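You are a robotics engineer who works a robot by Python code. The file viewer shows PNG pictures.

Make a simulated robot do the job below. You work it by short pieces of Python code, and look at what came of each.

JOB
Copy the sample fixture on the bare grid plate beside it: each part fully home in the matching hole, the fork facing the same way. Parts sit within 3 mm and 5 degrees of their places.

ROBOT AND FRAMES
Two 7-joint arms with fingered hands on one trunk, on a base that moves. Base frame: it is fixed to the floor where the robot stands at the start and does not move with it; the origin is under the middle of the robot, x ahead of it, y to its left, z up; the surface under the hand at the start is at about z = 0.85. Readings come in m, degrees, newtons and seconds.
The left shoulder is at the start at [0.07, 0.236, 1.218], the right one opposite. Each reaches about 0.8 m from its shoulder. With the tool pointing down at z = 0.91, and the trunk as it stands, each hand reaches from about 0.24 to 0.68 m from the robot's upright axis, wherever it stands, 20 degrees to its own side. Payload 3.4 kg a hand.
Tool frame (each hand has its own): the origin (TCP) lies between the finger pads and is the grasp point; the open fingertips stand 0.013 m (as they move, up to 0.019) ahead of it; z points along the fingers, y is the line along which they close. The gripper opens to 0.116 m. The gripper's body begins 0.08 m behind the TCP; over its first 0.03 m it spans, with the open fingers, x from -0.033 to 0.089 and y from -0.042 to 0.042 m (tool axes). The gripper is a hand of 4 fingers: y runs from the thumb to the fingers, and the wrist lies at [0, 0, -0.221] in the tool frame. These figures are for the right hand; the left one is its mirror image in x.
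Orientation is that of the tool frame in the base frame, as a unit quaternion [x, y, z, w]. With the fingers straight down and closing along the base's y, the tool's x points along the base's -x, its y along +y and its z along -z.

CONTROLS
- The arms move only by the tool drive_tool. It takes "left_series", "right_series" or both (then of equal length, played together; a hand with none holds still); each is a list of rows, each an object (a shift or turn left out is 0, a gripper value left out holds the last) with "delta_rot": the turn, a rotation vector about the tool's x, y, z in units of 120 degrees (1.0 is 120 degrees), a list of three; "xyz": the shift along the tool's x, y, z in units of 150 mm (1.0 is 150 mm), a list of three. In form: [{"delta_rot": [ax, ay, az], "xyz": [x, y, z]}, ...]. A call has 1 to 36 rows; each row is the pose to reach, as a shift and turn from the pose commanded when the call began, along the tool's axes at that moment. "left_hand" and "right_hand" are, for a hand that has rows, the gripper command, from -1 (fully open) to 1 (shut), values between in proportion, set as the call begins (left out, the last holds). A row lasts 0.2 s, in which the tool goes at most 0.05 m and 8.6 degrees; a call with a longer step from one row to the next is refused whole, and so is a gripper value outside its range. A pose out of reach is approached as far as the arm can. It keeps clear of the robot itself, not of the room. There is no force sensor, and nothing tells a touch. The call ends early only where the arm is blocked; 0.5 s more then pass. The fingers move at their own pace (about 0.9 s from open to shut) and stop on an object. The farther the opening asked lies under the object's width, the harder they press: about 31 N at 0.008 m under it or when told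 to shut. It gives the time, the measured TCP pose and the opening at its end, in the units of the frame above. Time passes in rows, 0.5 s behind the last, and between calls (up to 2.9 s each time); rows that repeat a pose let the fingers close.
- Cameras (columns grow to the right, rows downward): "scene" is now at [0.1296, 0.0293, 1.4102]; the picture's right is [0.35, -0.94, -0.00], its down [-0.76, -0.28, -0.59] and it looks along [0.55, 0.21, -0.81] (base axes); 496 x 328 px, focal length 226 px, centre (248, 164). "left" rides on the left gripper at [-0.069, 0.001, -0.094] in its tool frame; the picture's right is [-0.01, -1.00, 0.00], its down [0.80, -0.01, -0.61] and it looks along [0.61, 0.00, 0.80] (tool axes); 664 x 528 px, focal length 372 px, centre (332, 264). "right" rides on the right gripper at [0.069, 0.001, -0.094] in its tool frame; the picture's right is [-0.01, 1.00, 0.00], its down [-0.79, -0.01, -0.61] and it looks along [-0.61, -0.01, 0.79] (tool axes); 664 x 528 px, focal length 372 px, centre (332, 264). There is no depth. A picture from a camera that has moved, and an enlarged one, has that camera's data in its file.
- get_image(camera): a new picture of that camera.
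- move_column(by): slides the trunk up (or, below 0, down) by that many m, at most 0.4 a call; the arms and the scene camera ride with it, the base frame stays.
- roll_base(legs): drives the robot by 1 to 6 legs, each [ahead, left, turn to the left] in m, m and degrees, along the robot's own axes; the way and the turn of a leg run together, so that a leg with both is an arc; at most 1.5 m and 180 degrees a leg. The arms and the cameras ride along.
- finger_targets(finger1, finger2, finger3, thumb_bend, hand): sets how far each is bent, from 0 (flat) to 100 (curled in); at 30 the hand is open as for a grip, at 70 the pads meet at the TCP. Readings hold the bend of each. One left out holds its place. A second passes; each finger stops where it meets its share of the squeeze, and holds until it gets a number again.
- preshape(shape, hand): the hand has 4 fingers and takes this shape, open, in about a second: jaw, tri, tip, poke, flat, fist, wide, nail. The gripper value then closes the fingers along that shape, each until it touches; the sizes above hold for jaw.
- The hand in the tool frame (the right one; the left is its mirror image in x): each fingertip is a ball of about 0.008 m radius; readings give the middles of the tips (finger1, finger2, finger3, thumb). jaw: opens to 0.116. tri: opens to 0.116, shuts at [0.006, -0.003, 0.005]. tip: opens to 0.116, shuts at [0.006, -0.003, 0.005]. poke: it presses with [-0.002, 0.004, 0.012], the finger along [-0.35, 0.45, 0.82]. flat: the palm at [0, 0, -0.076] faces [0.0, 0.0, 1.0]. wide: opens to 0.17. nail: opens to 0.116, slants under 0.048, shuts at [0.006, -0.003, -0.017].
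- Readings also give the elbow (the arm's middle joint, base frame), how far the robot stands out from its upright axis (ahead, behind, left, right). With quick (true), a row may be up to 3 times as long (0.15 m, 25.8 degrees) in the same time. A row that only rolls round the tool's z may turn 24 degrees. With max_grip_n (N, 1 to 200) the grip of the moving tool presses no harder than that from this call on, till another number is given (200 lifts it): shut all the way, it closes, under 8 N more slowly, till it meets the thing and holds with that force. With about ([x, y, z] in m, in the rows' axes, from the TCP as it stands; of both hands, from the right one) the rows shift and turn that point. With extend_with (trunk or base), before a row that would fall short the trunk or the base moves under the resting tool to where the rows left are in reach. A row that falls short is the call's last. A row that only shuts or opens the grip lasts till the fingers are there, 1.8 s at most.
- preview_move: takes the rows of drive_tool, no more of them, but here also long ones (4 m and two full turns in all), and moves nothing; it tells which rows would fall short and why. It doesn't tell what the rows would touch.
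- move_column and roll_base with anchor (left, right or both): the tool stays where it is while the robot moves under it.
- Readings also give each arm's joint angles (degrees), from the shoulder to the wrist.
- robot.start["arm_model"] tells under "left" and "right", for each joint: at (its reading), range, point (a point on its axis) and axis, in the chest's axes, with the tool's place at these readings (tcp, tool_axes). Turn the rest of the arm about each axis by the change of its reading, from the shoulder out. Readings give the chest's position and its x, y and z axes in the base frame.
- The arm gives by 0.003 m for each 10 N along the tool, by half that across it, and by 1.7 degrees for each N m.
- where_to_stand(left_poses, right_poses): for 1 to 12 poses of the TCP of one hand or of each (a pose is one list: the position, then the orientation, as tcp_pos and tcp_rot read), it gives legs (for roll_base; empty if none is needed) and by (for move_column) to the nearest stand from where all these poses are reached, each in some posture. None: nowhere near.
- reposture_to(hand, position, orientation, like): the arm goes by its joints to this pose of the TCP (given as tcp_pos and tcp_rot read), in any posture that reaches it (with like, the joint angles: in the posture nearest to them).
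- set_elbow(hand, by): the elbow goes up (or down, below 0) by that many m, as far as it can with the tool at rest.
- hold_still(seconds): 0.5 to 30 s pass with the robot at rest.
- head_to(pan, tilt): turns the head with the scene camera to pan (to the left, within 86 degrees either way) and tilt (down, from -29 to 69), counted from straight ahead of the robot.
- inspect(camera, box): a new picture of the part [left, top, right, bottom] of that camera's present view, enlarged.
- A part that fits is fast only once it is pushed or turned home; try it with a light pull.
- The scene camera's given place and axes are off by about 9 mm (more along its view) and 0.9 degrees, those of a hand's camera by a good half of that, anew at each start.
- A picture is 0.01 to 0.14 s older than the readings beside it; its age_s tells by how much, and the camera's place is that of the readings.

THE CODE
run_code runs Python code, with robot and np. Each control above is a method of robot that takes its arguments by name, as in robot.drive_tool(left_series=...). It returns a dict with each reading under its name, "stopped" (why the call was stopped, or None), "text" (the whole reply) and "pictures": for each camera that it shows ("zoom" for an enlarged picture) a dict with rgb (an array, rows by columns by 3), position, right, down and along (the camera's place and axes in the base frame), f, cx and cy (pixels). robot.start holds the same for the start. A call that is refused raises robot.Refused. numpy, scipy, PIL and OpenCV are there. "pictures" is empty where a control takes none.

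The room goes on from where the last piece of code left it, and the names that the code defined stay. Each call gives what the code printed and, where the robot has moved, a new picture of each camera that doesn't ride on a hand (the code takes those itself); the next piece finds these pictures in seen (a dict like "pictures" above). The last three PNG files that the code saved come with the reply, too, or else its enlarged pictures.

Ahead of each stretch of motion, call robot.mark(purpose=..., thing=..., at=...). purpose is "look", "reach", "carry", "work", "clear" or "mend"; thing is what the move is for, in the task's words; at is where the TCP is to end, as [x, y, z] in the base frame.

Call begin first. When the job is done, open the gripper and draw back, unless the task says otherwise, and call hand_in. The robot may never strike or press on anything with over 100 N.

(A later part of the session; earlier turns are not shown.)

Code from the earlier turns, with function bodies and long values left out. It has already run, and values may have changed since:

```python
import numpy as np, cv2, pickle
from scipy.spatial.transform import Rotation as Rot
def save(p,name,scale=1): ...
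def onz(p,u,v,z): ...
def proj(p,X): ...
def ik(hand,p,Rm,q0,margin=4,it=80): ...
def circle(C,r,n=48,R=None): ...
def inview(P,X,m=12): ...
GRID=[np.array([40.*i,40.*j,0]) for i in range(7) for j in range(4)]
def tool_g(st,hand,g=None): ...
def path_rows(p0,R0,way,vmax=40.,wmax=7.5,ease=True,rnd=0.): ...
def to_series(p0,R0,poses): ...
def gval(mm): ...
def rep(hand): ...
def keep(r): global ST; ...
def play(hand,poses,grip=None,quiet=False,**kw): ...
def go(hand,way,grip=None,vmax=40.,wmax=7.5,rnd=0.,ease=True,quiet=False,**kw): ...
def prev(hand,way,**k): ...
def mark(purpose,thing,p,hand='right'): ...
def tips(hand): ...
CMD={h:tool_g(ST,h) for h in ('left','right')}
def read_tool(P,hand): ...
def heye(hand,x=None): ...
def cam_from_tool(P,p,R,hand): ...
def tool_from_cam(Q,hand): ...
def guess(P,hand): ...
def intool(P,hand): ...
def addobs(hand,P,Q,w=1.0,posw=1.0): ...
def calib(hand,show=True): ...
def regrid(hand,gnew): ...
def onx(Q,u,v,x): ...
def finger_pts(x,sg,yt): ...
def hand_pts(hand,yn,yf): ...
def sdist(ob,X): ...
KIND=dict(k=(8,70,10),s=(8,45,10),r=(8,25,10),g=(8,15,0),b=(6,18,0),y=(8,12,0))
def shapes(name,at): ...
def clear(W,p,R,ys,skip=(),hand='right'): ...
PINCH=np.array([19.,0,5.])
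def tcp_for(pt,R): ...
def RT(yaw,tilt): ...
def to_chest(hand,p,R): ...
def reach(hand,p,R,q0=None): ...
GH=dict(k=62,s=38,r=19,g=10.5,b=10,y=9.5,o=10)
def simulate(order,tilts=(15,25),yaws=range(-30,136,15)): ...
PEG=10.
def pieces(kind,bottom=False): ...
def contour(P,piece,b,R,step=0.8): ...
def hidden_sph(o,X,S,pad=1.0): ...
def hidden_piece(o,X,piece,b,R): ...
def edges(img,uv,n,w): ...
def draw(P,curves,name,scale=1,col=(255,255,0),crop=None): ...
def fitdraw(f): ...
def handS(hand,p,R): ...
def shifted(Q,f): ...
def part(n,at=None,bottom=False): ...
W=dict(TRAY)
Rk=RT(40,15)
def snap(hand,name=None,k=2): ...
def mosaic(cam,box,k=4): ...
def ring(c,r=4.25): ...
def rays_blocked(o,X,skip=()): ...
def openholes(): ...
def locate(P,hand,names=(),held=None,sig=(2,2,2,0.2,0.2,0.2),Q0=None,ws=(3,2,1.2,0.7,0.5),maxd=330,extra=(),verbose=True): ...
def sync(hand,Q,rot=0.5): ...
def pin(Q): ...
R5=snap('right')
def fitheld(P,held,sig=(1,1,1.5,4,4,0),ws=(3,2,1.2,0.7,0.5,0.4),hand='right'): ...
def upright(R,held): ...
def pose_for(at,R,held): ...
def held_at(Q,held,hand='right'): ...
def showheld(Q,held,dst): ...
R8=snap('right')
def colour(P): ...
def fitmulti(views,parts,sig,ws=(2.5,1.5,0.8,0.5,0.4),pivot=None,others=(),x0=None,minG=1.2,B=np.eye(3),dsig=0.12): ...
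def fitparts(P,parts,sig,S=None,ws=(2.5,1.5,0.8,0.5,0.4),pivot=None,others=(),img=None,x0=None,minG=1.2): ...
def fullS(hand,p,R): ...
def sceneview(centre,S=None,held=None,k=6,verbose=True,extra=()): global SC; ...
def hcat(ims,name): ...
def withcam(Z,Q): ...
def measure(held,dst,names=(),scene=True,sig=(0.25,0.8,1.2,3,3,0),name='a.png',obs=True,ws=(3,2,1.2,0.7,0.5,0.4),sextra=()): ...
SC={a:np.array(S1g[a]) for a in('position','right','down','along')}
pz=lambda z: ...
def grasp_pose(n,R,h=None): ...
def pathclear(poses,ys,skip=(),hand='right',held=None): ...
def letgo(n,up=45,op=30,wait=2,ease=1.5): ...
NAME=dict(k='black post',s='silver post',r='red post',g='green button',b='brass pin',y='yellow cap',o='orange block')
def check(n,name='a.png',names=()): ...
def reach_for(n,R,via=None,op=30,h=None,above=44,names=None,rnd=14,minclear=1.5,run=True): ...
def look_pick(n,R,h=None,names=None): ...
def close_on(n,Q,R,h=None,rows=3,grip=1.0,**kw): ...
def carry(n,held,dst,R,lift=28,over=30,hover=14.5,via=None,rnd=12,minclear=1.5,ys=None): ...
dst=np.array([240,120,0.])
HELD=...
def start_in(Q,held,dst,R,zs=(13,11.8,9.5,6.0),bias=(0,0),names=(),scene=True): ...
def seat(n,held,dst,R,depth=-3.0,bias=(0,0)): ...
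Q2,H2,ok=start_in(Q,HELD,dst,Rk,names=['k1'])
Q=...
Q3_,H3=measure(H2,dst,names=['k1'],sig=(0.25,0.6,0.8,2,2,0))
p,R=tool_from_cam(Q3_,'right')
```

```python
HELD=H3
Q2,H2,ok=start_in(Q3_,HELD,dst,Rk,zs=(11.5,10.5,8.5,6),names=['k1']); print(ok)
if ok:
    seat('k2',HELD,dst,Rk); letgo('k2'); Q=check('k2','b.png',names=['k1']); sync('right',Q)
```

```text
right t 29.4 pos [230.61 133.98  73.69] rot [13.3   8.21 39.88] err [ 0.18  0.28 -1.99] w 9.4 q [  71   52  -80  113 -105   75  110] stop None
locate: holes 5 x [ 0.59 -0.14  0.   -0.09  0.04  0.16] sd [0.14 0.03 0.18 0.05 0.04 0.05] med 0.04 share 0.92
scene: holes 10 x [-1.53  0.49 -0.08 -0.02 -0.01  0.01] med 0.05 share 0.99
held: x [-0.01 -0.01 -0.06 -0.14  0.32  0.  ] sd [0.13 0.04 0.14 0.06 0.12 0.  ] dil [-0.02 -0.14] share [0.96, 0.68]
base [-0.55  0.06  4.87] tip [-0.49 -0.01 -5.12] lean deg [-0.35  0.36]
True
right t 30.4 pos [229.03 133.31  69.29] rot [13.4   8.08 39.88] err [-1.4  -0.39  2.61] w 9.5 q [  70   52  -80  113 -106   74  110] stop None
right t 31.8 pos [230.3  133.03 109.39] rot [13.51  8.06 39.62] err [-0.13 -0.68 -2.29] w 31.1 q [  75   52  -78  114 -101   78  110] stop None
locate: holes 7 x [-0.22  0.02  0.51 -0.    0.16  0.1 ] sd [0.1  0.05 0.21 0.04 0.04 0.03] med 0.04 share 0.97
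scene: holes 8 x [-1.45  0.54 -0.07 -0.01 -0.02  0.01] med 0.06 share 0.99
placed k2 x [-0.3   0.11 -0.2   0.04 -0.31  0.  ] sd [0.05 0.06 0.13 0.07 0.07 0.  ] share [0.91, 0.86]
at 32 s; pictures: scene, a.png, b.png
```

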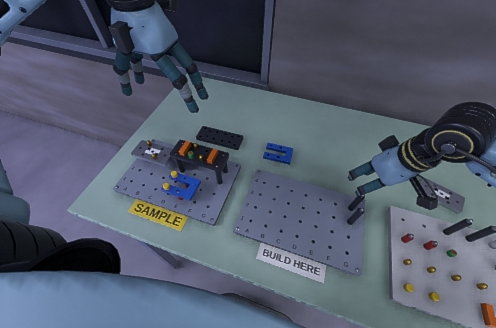

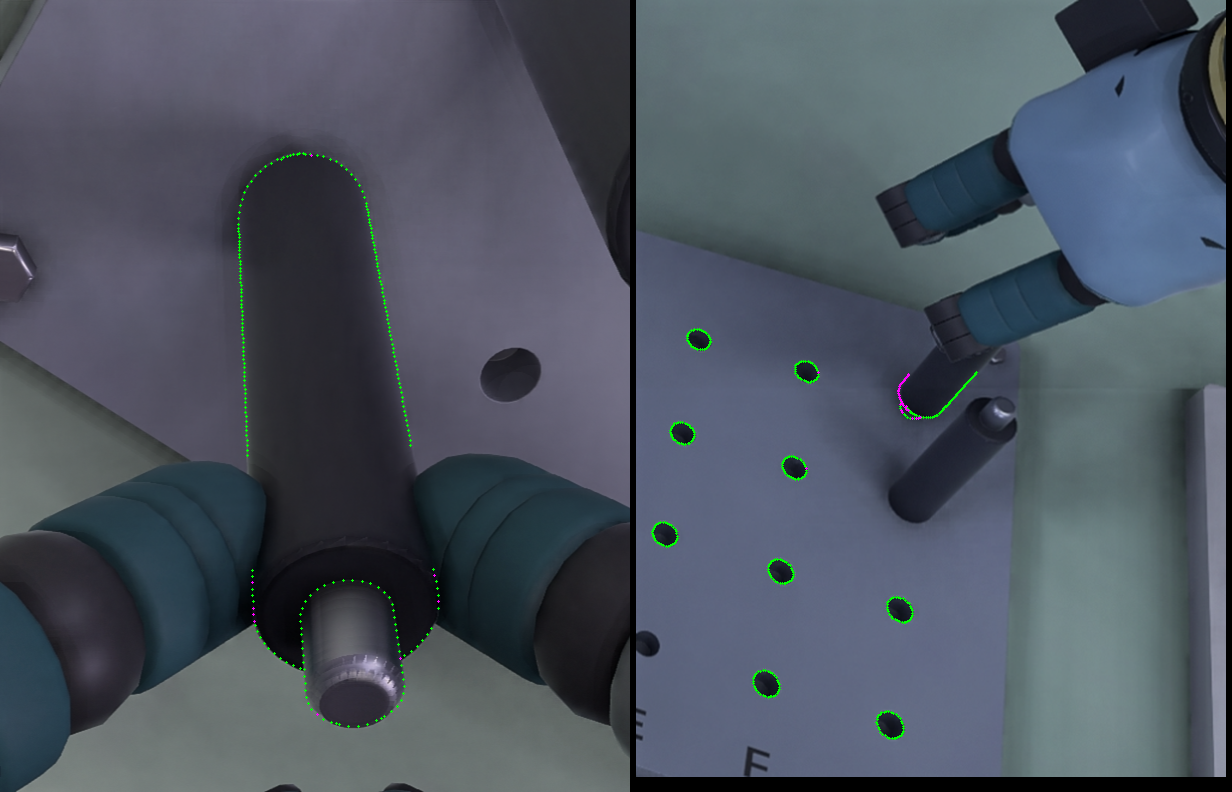

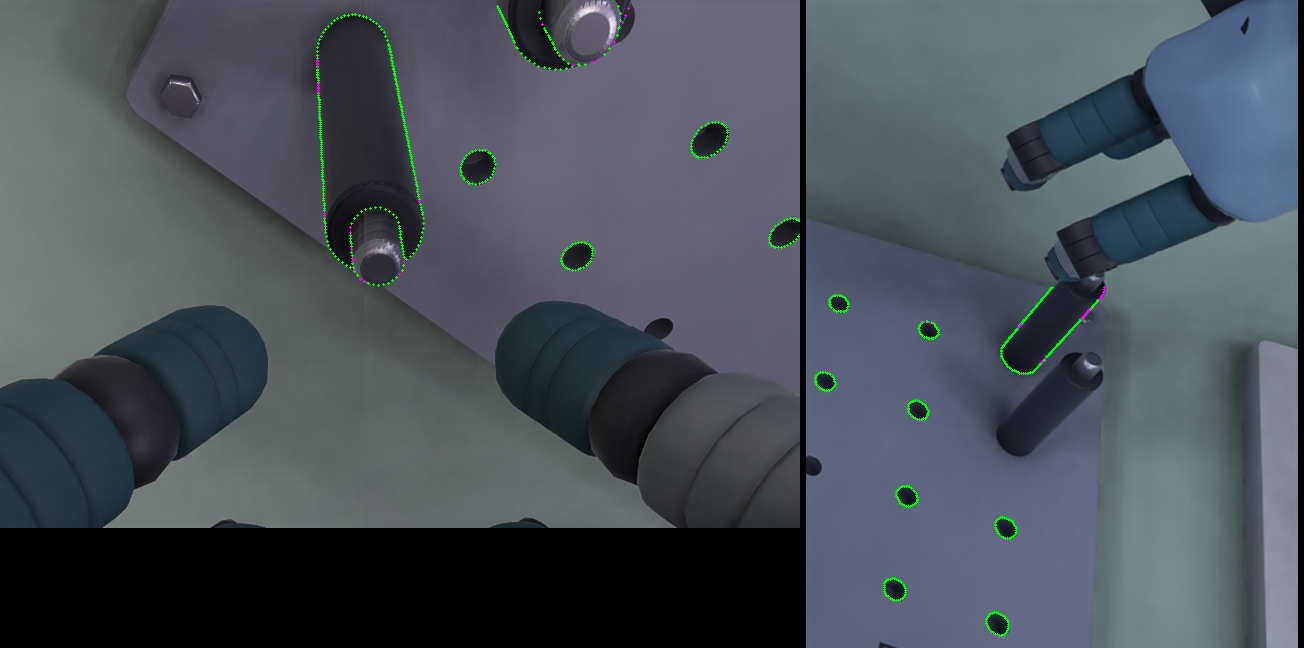

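```python
Qt=intool(R8,'right')
for n,uv,x in [('PIP cap',(1165,463),30.5),('PIP outer',(1283,500),29),('PIP outer2',(1240,440),29),('DIP',(868,412),19),('far PIP cap',(993,730),-7.5)]: print('closed',n,onx(Qt,*uv,x).round(1))
Qt=intool(R5,'right')
for n,uv,x in [('PIP cap',(1255,478),30.5),('DIP',(945,412),19)]: print('30mm',n,onx(Qt,*uv,x).round(1))
def table(n,at,tilts=(10,15,20,25),yaws=range(-15,136,15),op=None,h=None,W_=None):
    W_=W if W_ is None else W_; rr=20 if n[0]=='o' else KIND[n[0]][0]; at=np.array(at,float)
    print('%-3s %-14s'%(n,str(at.astype(int).tolist())),' '.join('%4d'%y for y in yaws))
    for t in tilts:
        row=[]
        for y in yaws:
            R=RT(y,t); p=tcp_for(at+[0,0,GH[n[0]] if h is None else h],R)
            sk=[n]+[m for m in('fork','gray','black') if m in W_ and abs(W_[m][2]+12-at[2])<1 and at[2]>1]
            o=(rr+14 if op is None else op/2+8); c=clear(W_,p,R,[(o,o),(rr+5,5)],skip=sk)[0]
            ok=reach('right',p,R)[1]<1e-3 and reach('right',p+[0,0,50],R)[1]<1e-3
            row.append('%3.0f%s'%(min(c,99),' ' if ok else '*'))
        print('   tilt %2d         '%t,' '.join(row))
GH['r']=18
table('r1',W['r1']); table('r1',(160,0,0)); W_=dict(W); W_['r1']=(160,0,0); table('r2',W['r2'],W_=W_); table('r2',(160,40,0),W_=W_)
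```

```text
closed PIP cap [ 30.5  37.3 -40.7]
closed PIP outer [ 29.   45.2 -43.7]
closed PIP outer2 [ 29.   47.4 -34.8]
closed DIP [ 19.   22.4 -10.9]
closed far PIP cap [ -7.5  35.  -37. ]
30mm PIP cap [ 30.5  42.9 -42.9]
30mm DIP [ 19.   31.5 -11.1]
r1  [370, 77, 0]    -15    0   15   30   45   60   75   90  105  120  135
   tilt 10            7   -0    1    8   17   18   14   13   16   13    5 
   tilt 15            8    0   -1    6   15   17   13   13   17   15    7 
   tilt 20            9    1   -2    4   13   16   13   13   14   14    9 
   tilt 25            9    2   -3    2   11   15   12   13    7    6    9 
r1  [160, 0, 0]     -15    0   15   30   45   60   75   90  105  120  135
   tilt 10           47*  37*  33   37   42   41   48   58   41   30   31 
   tilt 15           51*  40*  35   37   42   40   45   54   35   21   22 
   tilt 20           54*  44*  37   38   43   39   43   50   31   14   14 
   tilt 25           56*  48*  40*  38*  43*  39*  41   46   28    7    7 
r2  [420, 77, 0]    -15    0   15   30   45   60   75   90  105  120  135
   tilt 10           12    4   -6    0    5    2   10   13   16   12    5 
   tilt 15           12    8   -3   -1    6    1    7   13   17    9    6 
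   tilt 20           13   10    1   -1    8    1    5   12   14    4    2 
   tilt 25           13   10    5   -1    6    1    2    7    7    2   -1 
r2  [160, 40, 0]    -15    0   15   30   45   60   75   90  105  120  135
   tilt 10           12*  10   18   16   10    3   -5   -7   -0    3   -5 
   tilt 15           16*  11   17   15    9    1   -7   -6    0    3   -6 
   tilt 20           20*  13   16   14    7   -1   -8   -5   -3   -3   -5 
   tilt 25           20*  16   16   13    6   -3   -9   -4   -5   -6   -5
at 32 s; pictures: none, as the robot has not moved
```

```python
def finger_pts(x,sg,yt):
    f=np.clip((yt-27)/39,-0.6,1)
    tip=np.array([yt,5.]); dip=np.array([yt+np.interp(yt,[5,27,66],[11,9,-5]),-11.3-2*max(f,0)]); pip=np.array([np.interp(yt,[5,12,23,27,66],[34,37.5,43.5,46,56]),-40.]); mcp=np.array([28,-85.])
    out=[]
    for a,b,r0,r1,n in [(tip,dip,8,9,5),(dip,pip,9.5,13,7),(pip,mcp,13.5,13,9)]:
        for t in np.linspace(0,1,n): q=a+t*(b-a); out.append([x,sg*q[0],q[1],r0+t*(r1-r0)])
    return out
LOG=[]; OFF={'right':np.zeros(3),'left':np.zeros(3)}
def sync(hand,Q,rot=0.5,k=1.0):
    p,R=tool_from_cam(Q,hand); p0,R0=CMD[hand]; c=PINCH if hand=='right' else np.zeros(3)
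    Rn=Rot.from_rotvec(Rot.from_matrix(R@R0.T).as_rotvec()*rot*k).as_matrix()@R0
    d=((p+R@c)-(p0+R0@c))*k; OFF[hand]=OFF[hand]+d
    CMD[hand]=(p0+R0@c+d-Rn@c,Rn)
def logerr(Q,tag,hand='right'):
    p,R=tool_from_cam(Q,hand); p0,R0=CMD[hand]; c=PINCH if hand=='right' else np.zeros(3); e=(p+R@c)-(p0+R0@c)
    LOG.append((tag,p+R@c,e+OFF[hand],np.degrees(Rot.from_matrix(R@R0.T).as_rotvec()))); print('  err',tag,e.round(2),'cum',(e+OFF[hand]).round(2),'rot',LOG[-1][3].round(2))
Rr=RT(45,15)
p0=CMD['right'][0]
Q=reach_for('r1',Rr,via=[(p0+[60,-15,0],Rr)],names=['r2']); logerr(Q,'pick r1')
```

```text
rows 6 clear (np.float64(7.0), 'r1', 6)
right t 33.5 pos [357.37  89.06  26.29] rot [14.21  6.26 44.76] err [-0.57 -0.51 -1.46] w 31.1 q [  62   77  -81  120 -104   62   89] stop None
locate: holes 1 x [-0.88  0.67  0.43  0.1   0.08  0.02] sd [0.03 0.07 0.1  0.11 0.1  0.09] med 0.08 share 0.9
pinch off [-0.77  0.49 16.9 ] rot err [-0.22  0.26  0.08]
  err pick r1 [-0.77  0.49 -1.1 ] cum [-0.77  0.49 -1.1 ] rot [-0.22  0.26  0.08]
at 33 s; pictures: scene, a.png
```

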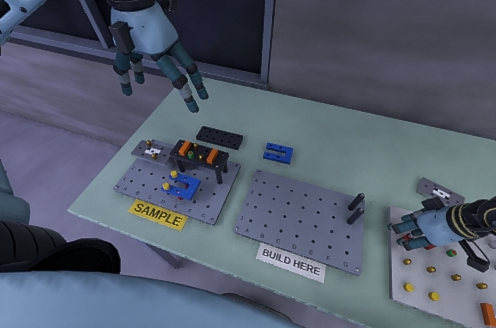

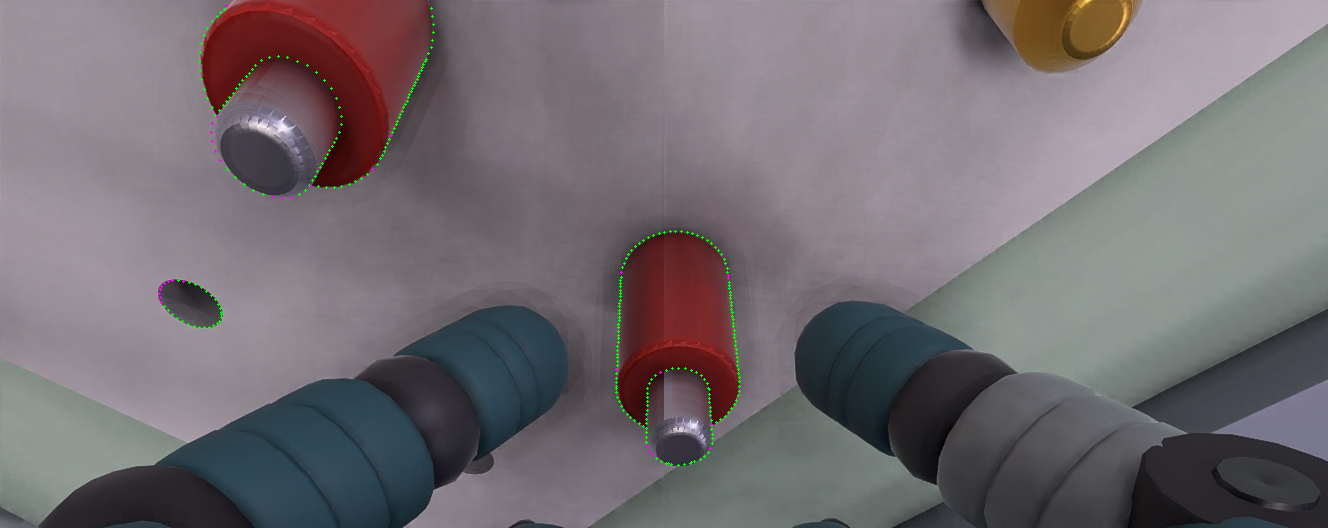

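```python
def close_on(n,Q,R,h=None,rows=3,grip=1.0,k=0.7,**kw):
    sync('right',Q,k=k); g=grasp_pose(n,R,h)
    play('right',[g]*rows,grip=grip,quiet=True,**kw); print('tips',tips('right')[[0,3]].round(1).tolist())
    P=mosaic('right',[166,0,498,264],2); Q2=withcam(P,Q); p,R_=CMD['right']; Q2=cam_from_tool(P,p,R_,'right')
    f=fitmulti([(Q2,handS('right',p,R_))],[part(n)],(1,1,0.5,0.5,0.5,0),ws=(2,1.2,0.7,0.5)); print('gripped x',f['x'].round(2),'share',round(f['share'],2))
    return (pieces(n[0],True),R_.T@(f['R']@np.array(W[n])+f['t']+[0,0,1.0]-p),R_.T@f['R'])
GH['r']=17
HELD=close_on('r1',Q,Rr); dst=np.array([160,0,0.])
if carry('r1',HELD,dst,Rr,via=[pose_for((320,30,34),Rr,HELD),pose_for((255,-8,34),Rr,HELD)],over=30,hover=17,rnd=15):
    Q,HELD=measure(HELD,dst,sig=(0.4,1.2,1.0,3,3,0)); logerr(Q,'hover E1')
```

```text
tips [[18.2, 16.6, 4.8], [18.4, -15.3, 5.1]]
gripped x [-0.12 -0.54 -0.1   0.2  -0.21  0.  ] share 0.97
rows 10 clear (np.float64(15.8), 'r2', 1)
right t 37.3 pos [146.29  12.04  42.99] rot [14.21  6.26 44.76] err [-1.87 -0.65  0.14] w 9.4 q [  64   43  -87  133 -124   81  134] stop None
locate: holes 4 x [ 0.32 -1.96 -1.01 -0.01 -0.01  0.12] sd [0.16 0.13 0.25 0.14 0.15 0.08] med 0.04 share 0.98
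scene: holes 8 x [-1.52  0.74 -0.03 -0.   -0.    0.05] med 0.06 share 0.88
held: x [-0.39  0.49 -1.11 -3.74 -1.55  0.  ] sd [0.33 0.05 0.41 0.19 0.35 0.  ] dil [0.11 0.  ] share [0.92, 0]
base [-1.39  0.5  16.03] tip [-1.16  1.18  6.06] lean deg [-1.35 -3.89]
  err hover E1 [-1.7   0.02  0.11] cum [-2.24  0.37 -0.66] rot [0.16 0.2  0.04]
at 37 s; pictures: scene, a.png
```

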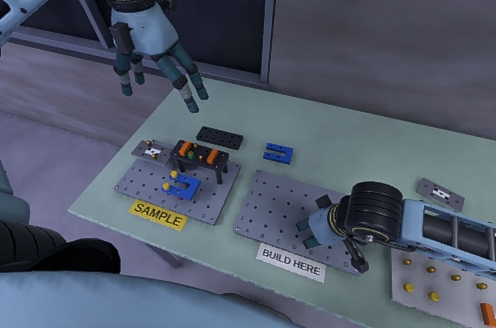

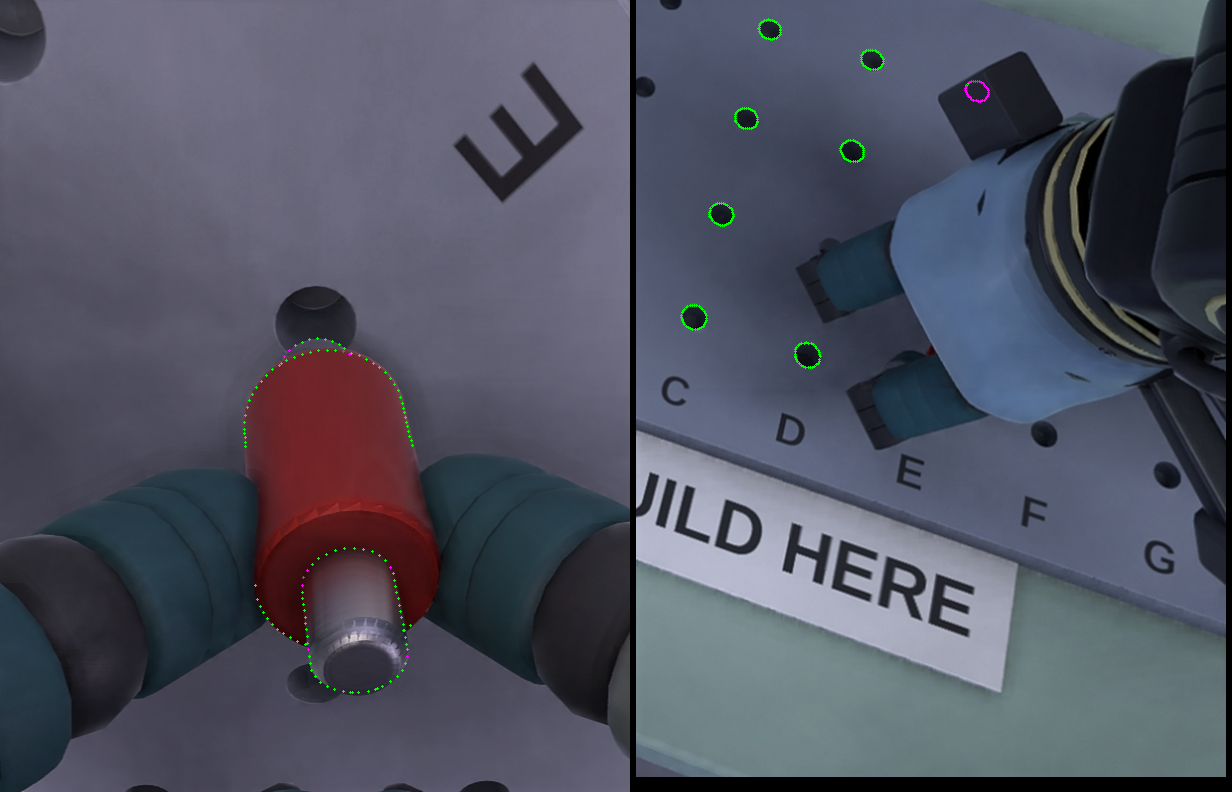

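```python
def near(Q,held,dst,R,k=0.3,z=11.8,names=(),scene=True,**kw):
    sync('right',Q,k=k); p0,R0=CMD['right']; t=pose_for(np.array(dst,float)+[0,0,z],R,held)
    m=pose_for(np.array(dst,float)+[0,0,z+1.5],R,held)
    play('right',[m,t],quiet=True); Q2,h2=measure(held,dst,names=names,scene=scene,sig=(0.25,0.6,0.6,2,2,0),**kw); logerr(Q2,'near'); return Q2,h2
Q,HELD=near(Q,HELD,dst,Rr,scene=False)
```

```text
locate: holes 3 x [ 1.74  0.46  0.59 -0.   -0.04  0.04] sd [0.12 0.15 0.18 0.18 0.13 0.09] med 0.03 share 0.99
held: x [-0.08 -0.01 -0.06  0.01 -0.04  0.  ] sd [0.21 0.05 0.28 0.17 0.3  0.  ] dil [0.12] share [0.93]
base [-0.79 -0.09 12.42] tip [-0.84 -0.09  2.42] lean deg [0.26 0.01]
  err near [-0.78 -0.04  0.68] cum [-1.83  0.31 -0.06] rot [-0.03  0.23  0.03]
at 38 s; pictures: scene, a.png
```

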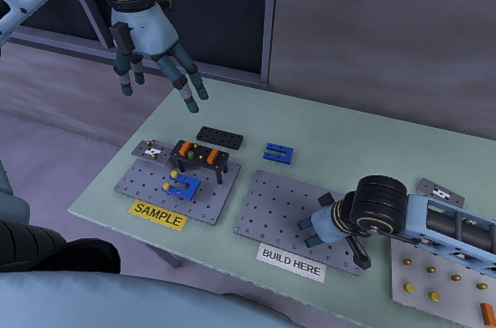

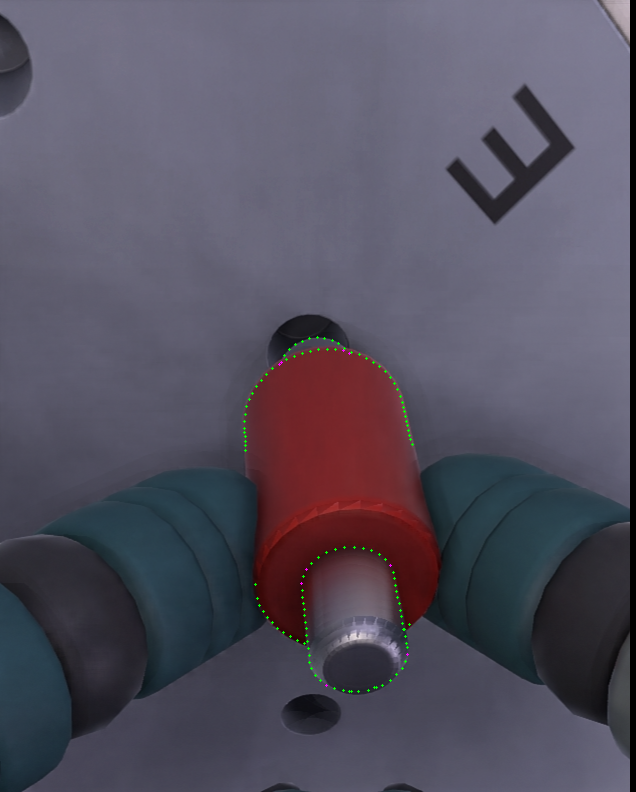

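```python
def start_in(Q,held,dst,R,zs=(11.3,9.8,6.0),bias=(0,0),names=(),scene=True,k=1.0):
    sync('right',Q,k=k); d=np.array(dst,float)+[bias[0],bias[1],0]
    play('right',[pose_for(d+[0,0,z],R,held) for z in zs],quiet=True)
    Q2,h2=measure(held,dst,names=names,scene=scene,sig=(0.25,0.6,0.8,2,2,0)); logerr(Q2,'in'); b,a=held_at(Q2,h2); b=b-dst
    ok=b[2]<zs[-1]+1.4 and np.hypot(*(b-a*PEG*0.6)[:2])<1.3
    return Q2,h2,ok
Q2,H2,ok=start_in(Q,HELD,dst,Rr,scene=False); print(ok)
if ok:
    seat('r1',HELD,dst,Rr,depth=-2.5); letgo('r1',up=38); Q=check('r1','b.png'); logerr(Q,'up')
```

```text
locate: holes 4 x [ 1.61 -0.39  0.18 -0.01 -0.07  0.09] sd [0.09 0.12 0.2  0.17 0.13 0.08] med 0.05 share 0.95
held: x [-0.12 -0.03 -0.18  0.28  1.55  0.  ] sd [0.22 0.05 0.29 0.18 0.36 0.  ] dil [0.14] share [0.89]
base [ 0.7  -0.31  7.36] tip [ 0.8  -0.5  -2.64] lean deg [-0.6   1.04]
  err in [0.42 0.06 1.55] cum [-1.42  0.38  1.49] rot [0.25 0.29 0.08]
True
right t 40.1 pos [147.64  13.99  30.09] rot [11.3   8.95 44.49] err [-0.79 -0.07  6.16] w 10.3 q [  62   44  -86  129 -121   77  130] stop None
right t 41.6 pos [149.06  13.47  61.89] rot [11.31  9.06 44.48] err [ 0.63 -0.59 -0.04] w 29.7 q [  65   45  -83  132 -116   81  130] stop None
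locate: holes 5 x [-0.84 -0.23  1.35  0.03  0.02 -0.04] sd [0.16 0.14 0.17 0.12 0.1  0.07] med 0.04 share 1.0
scene: holes 9 x [-1.26  0.71 -0.14 -0.01 -0.02  0.04] med 0.05 share 0.99
placed r1 x [-0.   -0.   -0.    0.04 -0.03  0.  ] sd [0.2  0.2  2.   0.99 1.   0.  ] share [0.0, 0]
  err up [ 0.62 -0.23  0.18] cum [-1.21  0.08  0.12] rot [0.07 0.11 0.19]
at 42 s; pictures: scene, a.png, b.png
```

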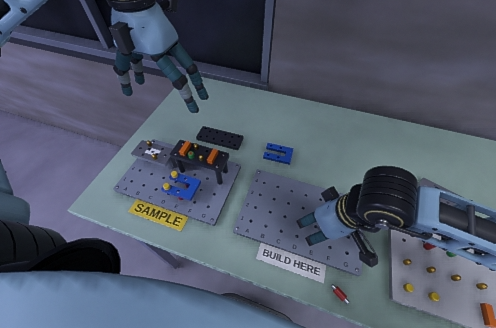

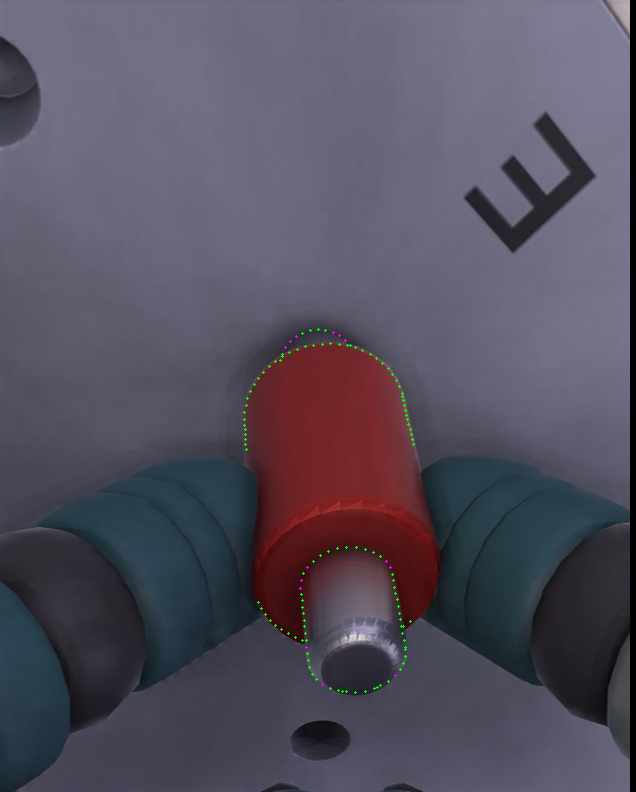

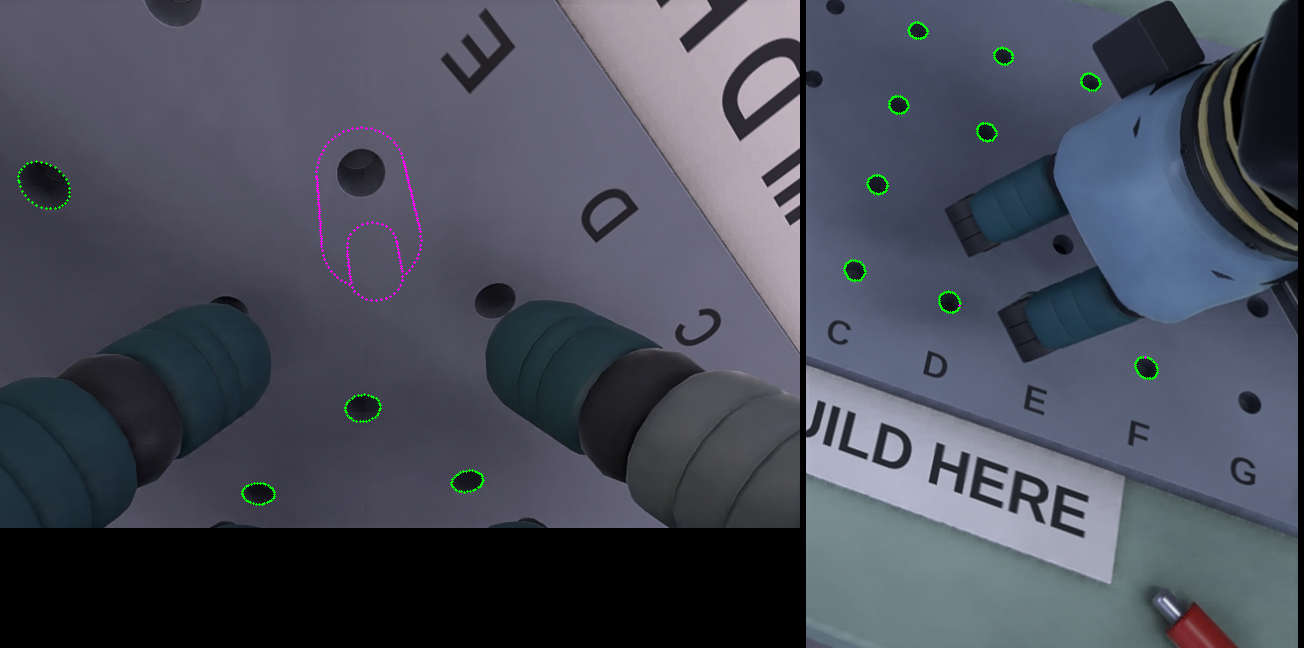

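```python
W.pop('r1')
Z=mosaic('scene',[300,262,382,328],6); save(Z,'a.png',2)
Zg=dict(Z); Zg['position']=SC['position']+[1.3,-0.7,0.1]
for a in('right','down','along'): Zg[a]=SC[a]
m=(Z['rgb'][...,0].astype(int)>1.8*Z['rgb'][...,1].astype(int))&(Z['rgb'][...,0]>50); ys,xs=np.nonzero(m); print(onz(Zg,xs.mean(),ys.mean(),-4))
p0=seen['scene']['rgb']; m=(p0[270:320,320:360,0].astype(int)>1.6*p0[270:320,320:360,1].astype(int)); ys2,xs2=np.nonzero(m); print(xs2.mean()+320.5,ys2.mean()+270.5,(xs.mean()+.5)/6+300,(ys.mean()+.5)/6+262)
```

```text
[234.3201 -91.0463  -4.    ]
339.95882352941175 293.9235294117647 340.2152737190727 294.17051431911165
at 42 s; pictures: a.png
```

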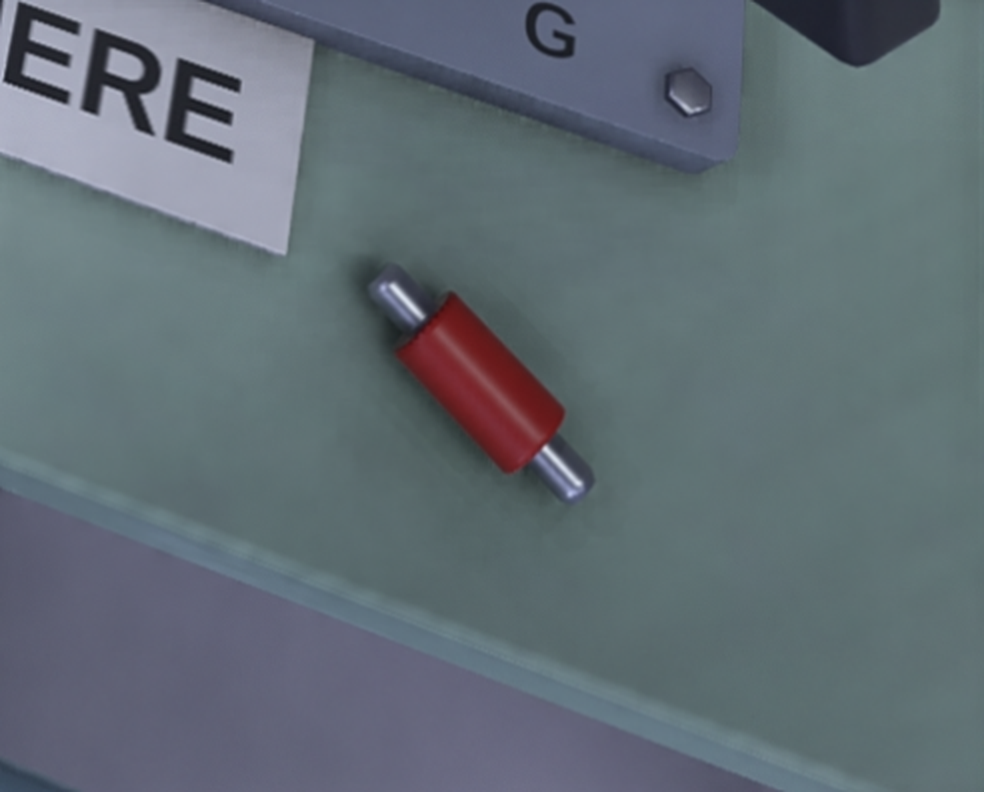

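```python
Z2=mosaic('scene',[250,220,382,328],6); Zg2=dict(Z2); Zg2['position']=SC['position']+[1.3,-0.7,0.1]
for a in('right','down','along'): Zg2[a]=SC[a]
Sf=fullS('right',*CMD['right']); o=Zg2['position']
hs=[ring(h) for h in GRID if inview(Zg2,h,25) and not hidden_sph(o,circle(h,5,8),Sf,3).any()]
f=fitparts(Zg2,hs,(2,2,0.3,0.03,0.03,0.05),None,pivot=(200,0,0)); print(len(hs),f['x'],f['share']); Zg2=shifted(Zg2,f)
def lyingR(a): 
    ax=np.array([np.cos(np.radians(a)),np.sin(np.radians(a)),0]); return np.stack([np.array([0,0,-1.]),np.cross(ax,[0,0,-1.]),ax],1)
Rl=lyingR(-38); c=np.array([234.3,-91,-4]); 
g=fitmulti([(Zg2,None)],[(pieces('r',True),c-12.5*Rl[:,2],Rl)],(3,3,0,0,0,8),pivot=c,ws=(4,2.5,1.5,0.8,0.6)); print(g['x'],g['sd'],g['share'],g['dil'])
LC=c+g['x'][:3]; LA=-38+g['x'][5]; print(LC,LA)
u,v=proj(Zg2,LC); draw(Zg2,fitdraw(g),'a.png',4,crop=(u-90,v-90,u+90,v+90))
print('edge',[onz(Zg,uu/2,vv/2,-12).round(1) for uu,vv in [(0,455),(860,788),(0,488),(780,790)]])
yawL=LA+90; ax=lyingR(LA)[:,2]; pp=LC+8.5*ax
def reach2(p,R,dz=0,n=12):
    a,b=to_chest('right',p-[0,0,dz],R); rs=np.random.RandomState(0); out=[]
    q0=np.array(ST['right_joint angles']); q,e=ik('right',a,b,q0,5,150)
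    return q.round(0),round(e*1000,1)
for t in (45,55,60,65):
    R=RT(yawL,t); print('pick',t,[reach2(tcp_for(pp,R),R,dz) for dz in(0,100)])
for y in (0,30,52,75,90,120,150,180,210):
    R=RT(y,-28); p=tcp_for((160,0,26),R); print('put',y,[reach2(p,R,dz) for dz in(0,100)],clear(W,p,R,[(20,20)]))
```

```text
4 [-0.0645 -0.2424 -0.069  -0.     -0.0011  0.0088] 0.9852941176470589
[-0.4241  0.66    0.      0.      0.      7.0403] [0.0543 0.0459 0.     0.     0.     0.2308] 0.7772277227722773 [-0.1944]
[233.8759 -90.34    -4.    ] -30.959716187959312
edge [array([ 155.8, -129.1,  -12. ]), array([ 303.8, -129.2,  -12. ]), array([ 156.8, -134.1,  -12. ]), array([ 290.9, -133.9,  -12. ])]
pick 45 [(array([  80.,   91., -142.,  139., -159.,    6.,  109.]), np.float64(37.0)), (array([ -31.,   70.,  -37.,  129., -159.,   14.,   93.]), np.float64(0.1))]
pick 55 [(array([  73.,   95., -142.,  139., -109.,   -8.,   51.]), np.float64(15.6)), (array([ -33.,   70.,  -37.,  122., -159.,   -4.,   91.]), np.float64(0.0))]
pick 60 [(array([  62.,   95., -134.,  139., -117.,  -13.,   58.]), np.float64(3.6)), (array([ -32.,   70.,  -40.,  118., -159.,  -12.,   90.]), np.float64(0.0))]
pick 65 [(array([  41.,   93., -115.,  136., -124.,  -22.,   64.]), np.float64(0.0)), (array([ -29.,   69.,  -44.,  114., -159.,  -20.,   90.]), np.float64(0.1))]
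put 0 [(array([ 63.,  26., -81.,  92., -89., 100., 156.]), np.float64(0.0)), (array([ 55.,  21., -85.,  79., -97.,  91., 147.]), np.float64(0.0))] (np.float64(24.277443412396217), 'k1')
put 30 [(array([ 67.,  16., -87.,  88., -93., 106., 133.]), np.float64(0.0)), (array([  59.,   12.,  -93.,   74., -101.,   97.,  125.]), np.float64(0.0))] (np.float64(46.40992107206662), 'k1')
put 52 [(array([ 70.,  12., -92.,  90., -97., 109., 119.]), np.float64(0.0)), (array([  61.,    7.,  -98.,   76., -106.,   99.,  112.]), np.float64(0.0))] (np.float64(57.10918295239033), 'k1')
put 75 [(array([  72.,    9.,  -97.,   95., -102.,  109.,  104.]), np.float64(0.0)), (array([  63.,    5., -104.,   82., -111.,   99.,   99.]), np.float64(0.1))] (np.float64(74.34089101120227), 'k1')
put 90 [(array([  74.,    8., -101.,  101., -106.,  109.,   95.]), np.float64(0.0)), (array([  64.,    4., -108.,   88., -116.,   99.,   91.]), np.float64(0.0))] (np.float64(83.59122969997262), 'k1')
put 120 [(array([  77.,    9., -107.,  114., -115.,  106.,   77.]), np.float64(0.0)), (array([  68.,    6., -116.,  101., -126.,   96.,   76.]), np.float64(0.0))] (np.float64(93.67551553509925), 'k1')
put 150 [(array([  82.,   15., -113.,  128., -128.,   99.,   58.]), np.float64(0.0)), (array([  72.,   11., -124.,  114., -140.,   90.,   59.]), np.float64(0.0))] (np.float64(93.67551553509924), 'k1')
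put 180 [(array([  87.,   25., -121.,  139., -142.,   86.,   33.]), np.float64(1.1)), (array([  76.,   19., -132.,  124., -156.,   78.,   38.]), np.float64(0.0))] (np.float64(83.59122969997263), 'k1')
put 210 [(array([  96.,   35., -131.,  139., -146.,   60.,    3.]), np.float64(22.8)), (array([  89.,   24., -142.,  128., -159.,   56.,   16.]), np.float64(17.4))] (np.float64(62.67976029916076), 'k1')
at 42 s; pictures: a.png
```

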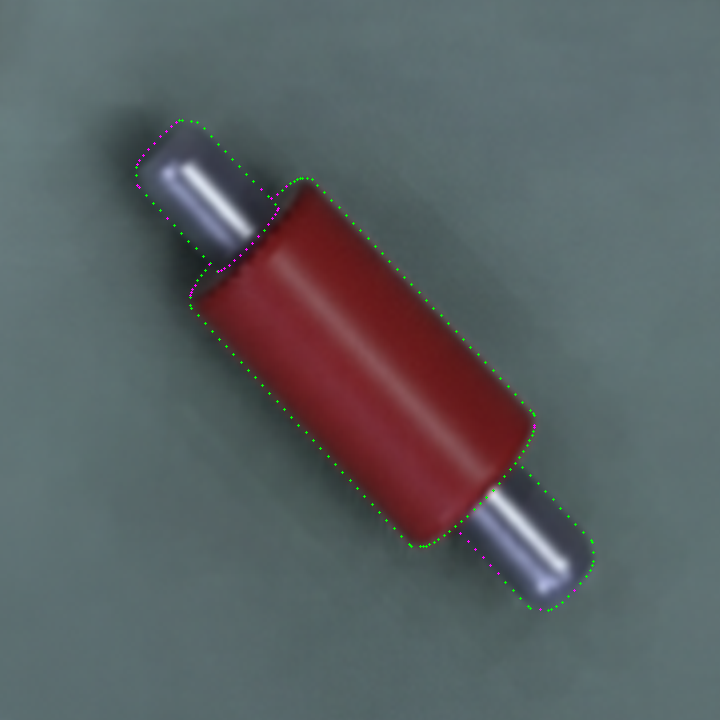

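```python
sync('right',Q,k=0.7)
Rp=RT(yawL,64); pp=LC+8.8*ax; print(pp,yawL)
way=[(tcp_for(pp+[0,0,38],Rp),Rp),(tcp_for(pp,Rp),Rp)]
r=prev('right',way,rnd=8)
r=prev('right',[(tcp_for(pp+[0,0,38],RT(yawL,64)),RT(yawL,64))])
print(ST['right_joint angles'],ST['right_elbow'],ST['trunk travel left (down, up)'])
save(mosaic('scene',[300,160,496,310],4),'a.png',1.5)
```

```text
[241.4221 -94.867   -4.    ] 59.040283812040684
right hand would fall short: row 3, 4, 5, 6, 7, 8, 9 (row 3: joint 4 at its end (1 is at the shoulder); short by 0.021 m and 7.0 degrees; another posture of the arm reaches the last pose; with extend_with the robot looks for a place from which the rows are in reach)
right fingertips at the last pose, as now bent (base frame): [[0.294, 0.144, 0.859], [0.299, 0.16, 0.893], [0.341, 0.145, 0.894], [0.336, 0.129, 0.86]]
right hand would fall short: row 3, 4, 5, 6, 7, 8 (row 3: joint 4 at its end (1 is at the shoulder); short by 0.021 m and 8.0 degrees; the last pose is in reach with the trunk moved by 0.05 m; with extend_with the robot looks for a place from which the rows are in reach)
right fingertips at the last pose, as now bent (base frame): [[0.294, 0.144, 0.897], [0.299, 0.16, 0.931], [0.341, 0.145, 0.932], [0.336, 0.129, 0.898]]
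[64.8, 44.6, -82.6, 131.9, -116.1, 81.0, 130.4] [0.3936, -0.1051, 1.1314] [-0.725, 0.215]
at 42 s; pictures: scene, a.png
```

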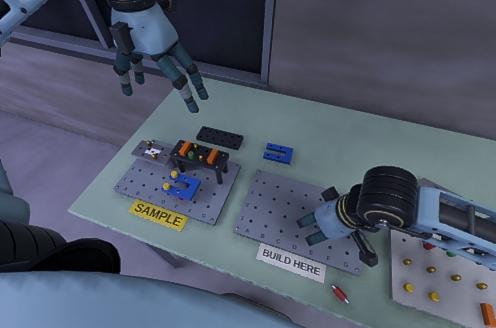

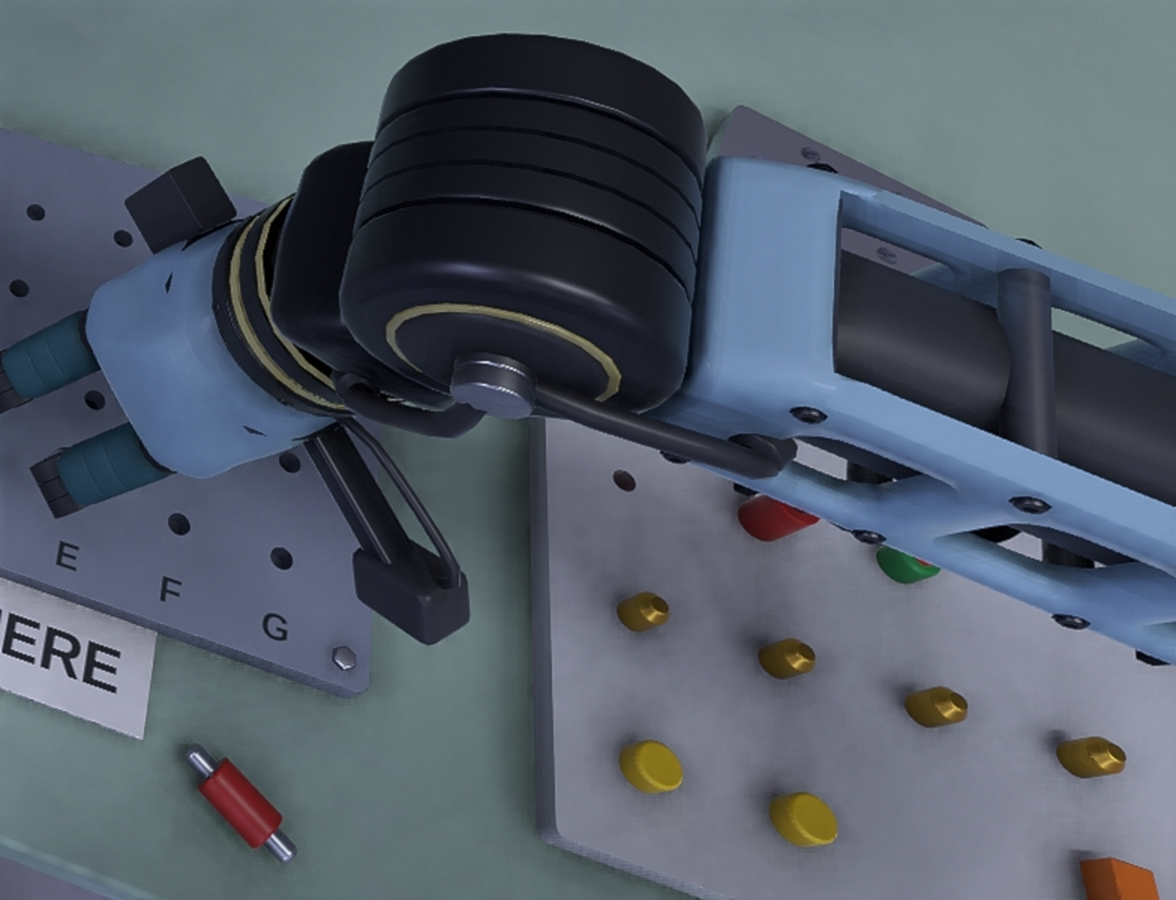

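```python
mark('mend','red post',tcp_for(pp,Rp))
before=tool_g(ST,'right')[0]
r=robot.move_column(by=0.11,anchor='right'); keep(r); rep('right'); print(ST['chest position'],ST['trunk travel left (down, up)'])
P=mosaic('right',[0,0,664,264],2); Q,f=locate(P,'right',[]); logerr(Q,'column'); sync('right',Q,rot=1.0)
r=prev('right',way,rnd=8)
```

```text
right t 43.9 pos [148.37  13.11  62.49] rot [11.31  9.06 44.48] err [-0.49 -0.76  0.42] w 29.7 q [  56   42  -93  121 -131   68  128] stop None
[0.054, 0.2403, 1.3287] [-0.835, 0.105]
locate: holes 6 x [-0.9   0.07 -0.74 -0.02  0.    0.01] sd [0.1  0.11 0.14 0.11 0.07 0.05] med 0.04 share 1.0
  err column [-0.45  0.2  -0.16] cum [-1.85  0.35 -0.09] rot [0.   0.07 0.14]
every row is in reach
right fingertips at the last pose, as now bent (base frame): [[0.294, 0.145, 0.86], [0.299, 0.16, 0.895], [0.341, 0.145, 0.895], [0.336, 0.129, 0.861]]
at 44 s; pictures: scene, 390_zoom.png, 391_zoom.png
```

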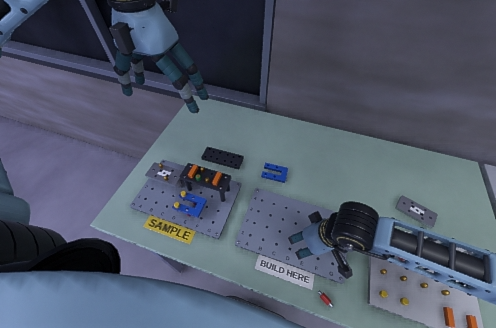

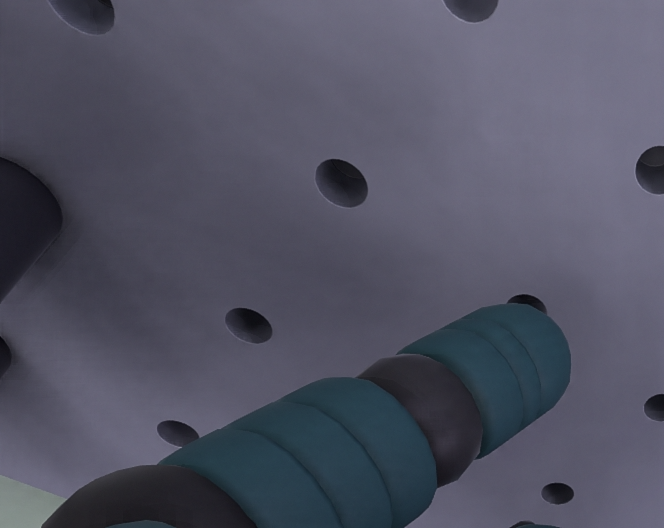

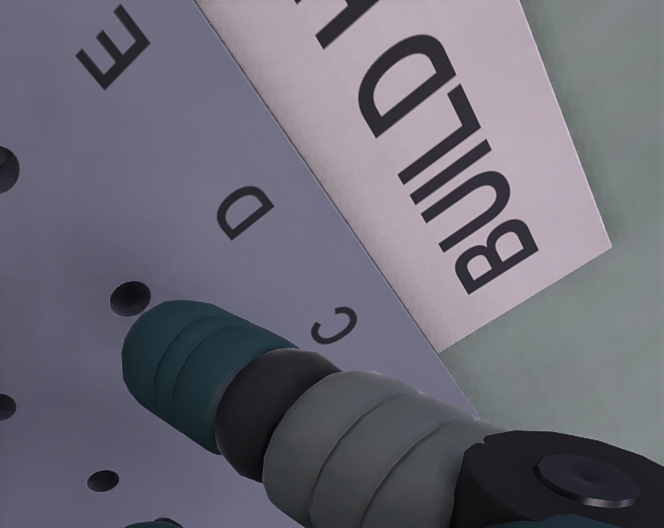

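```python
r=go('right',[(tcp_for(pp+[0,0,40],Rp),Rp),(tcp_for(pp+[0,0,22],Rp),Rp)],rnd=8,grip=gval(32),wmax=6.5)
P=snap('right'); Q=guess(P,'right'); print(pin(Q)-pp)
LY=(pieces('r',True),LC-12.5*lyingR(LA)[:,2],lyingR(LA))
Q,f=locate(P,'right',['k1','k2'],extra=[LY],sig=(2,2,2,.25,.25,.25),maxd=260); print(pin(Q)-pp); logerr(Q,'over lying')
draw(Q,fitdraw(f),'a.png'); save(mosaic('scene',[290,250,400,328],6),'b.png',1.5)
```

```text
right t 46.7 pos [237.42 -95.53  36.89] rot [58.02 32.82 52.5 ] err [-0.71 -2.63 -0.38] w 32.2 q [ -37   70  -36  118 -161  -18   91] stop None
[-1.1467 -2.3249 21.7743]
locate: holes 5 x [ 0.48 -0.72 -2.5   0.67  0.27 -0.15] sd [0.25 0.14 0.09 0.04 0.05 0.06] med 0.08 share 0.75
[-1.5418 -1.7939 24.3072]
  err over lying [-1.54 -1.79  2.31] cum [-3.39 -1.45  2.21] rot [-0.56 -0.37  0.06]
at 47 s; pictures: scene, a.png, b.png
```

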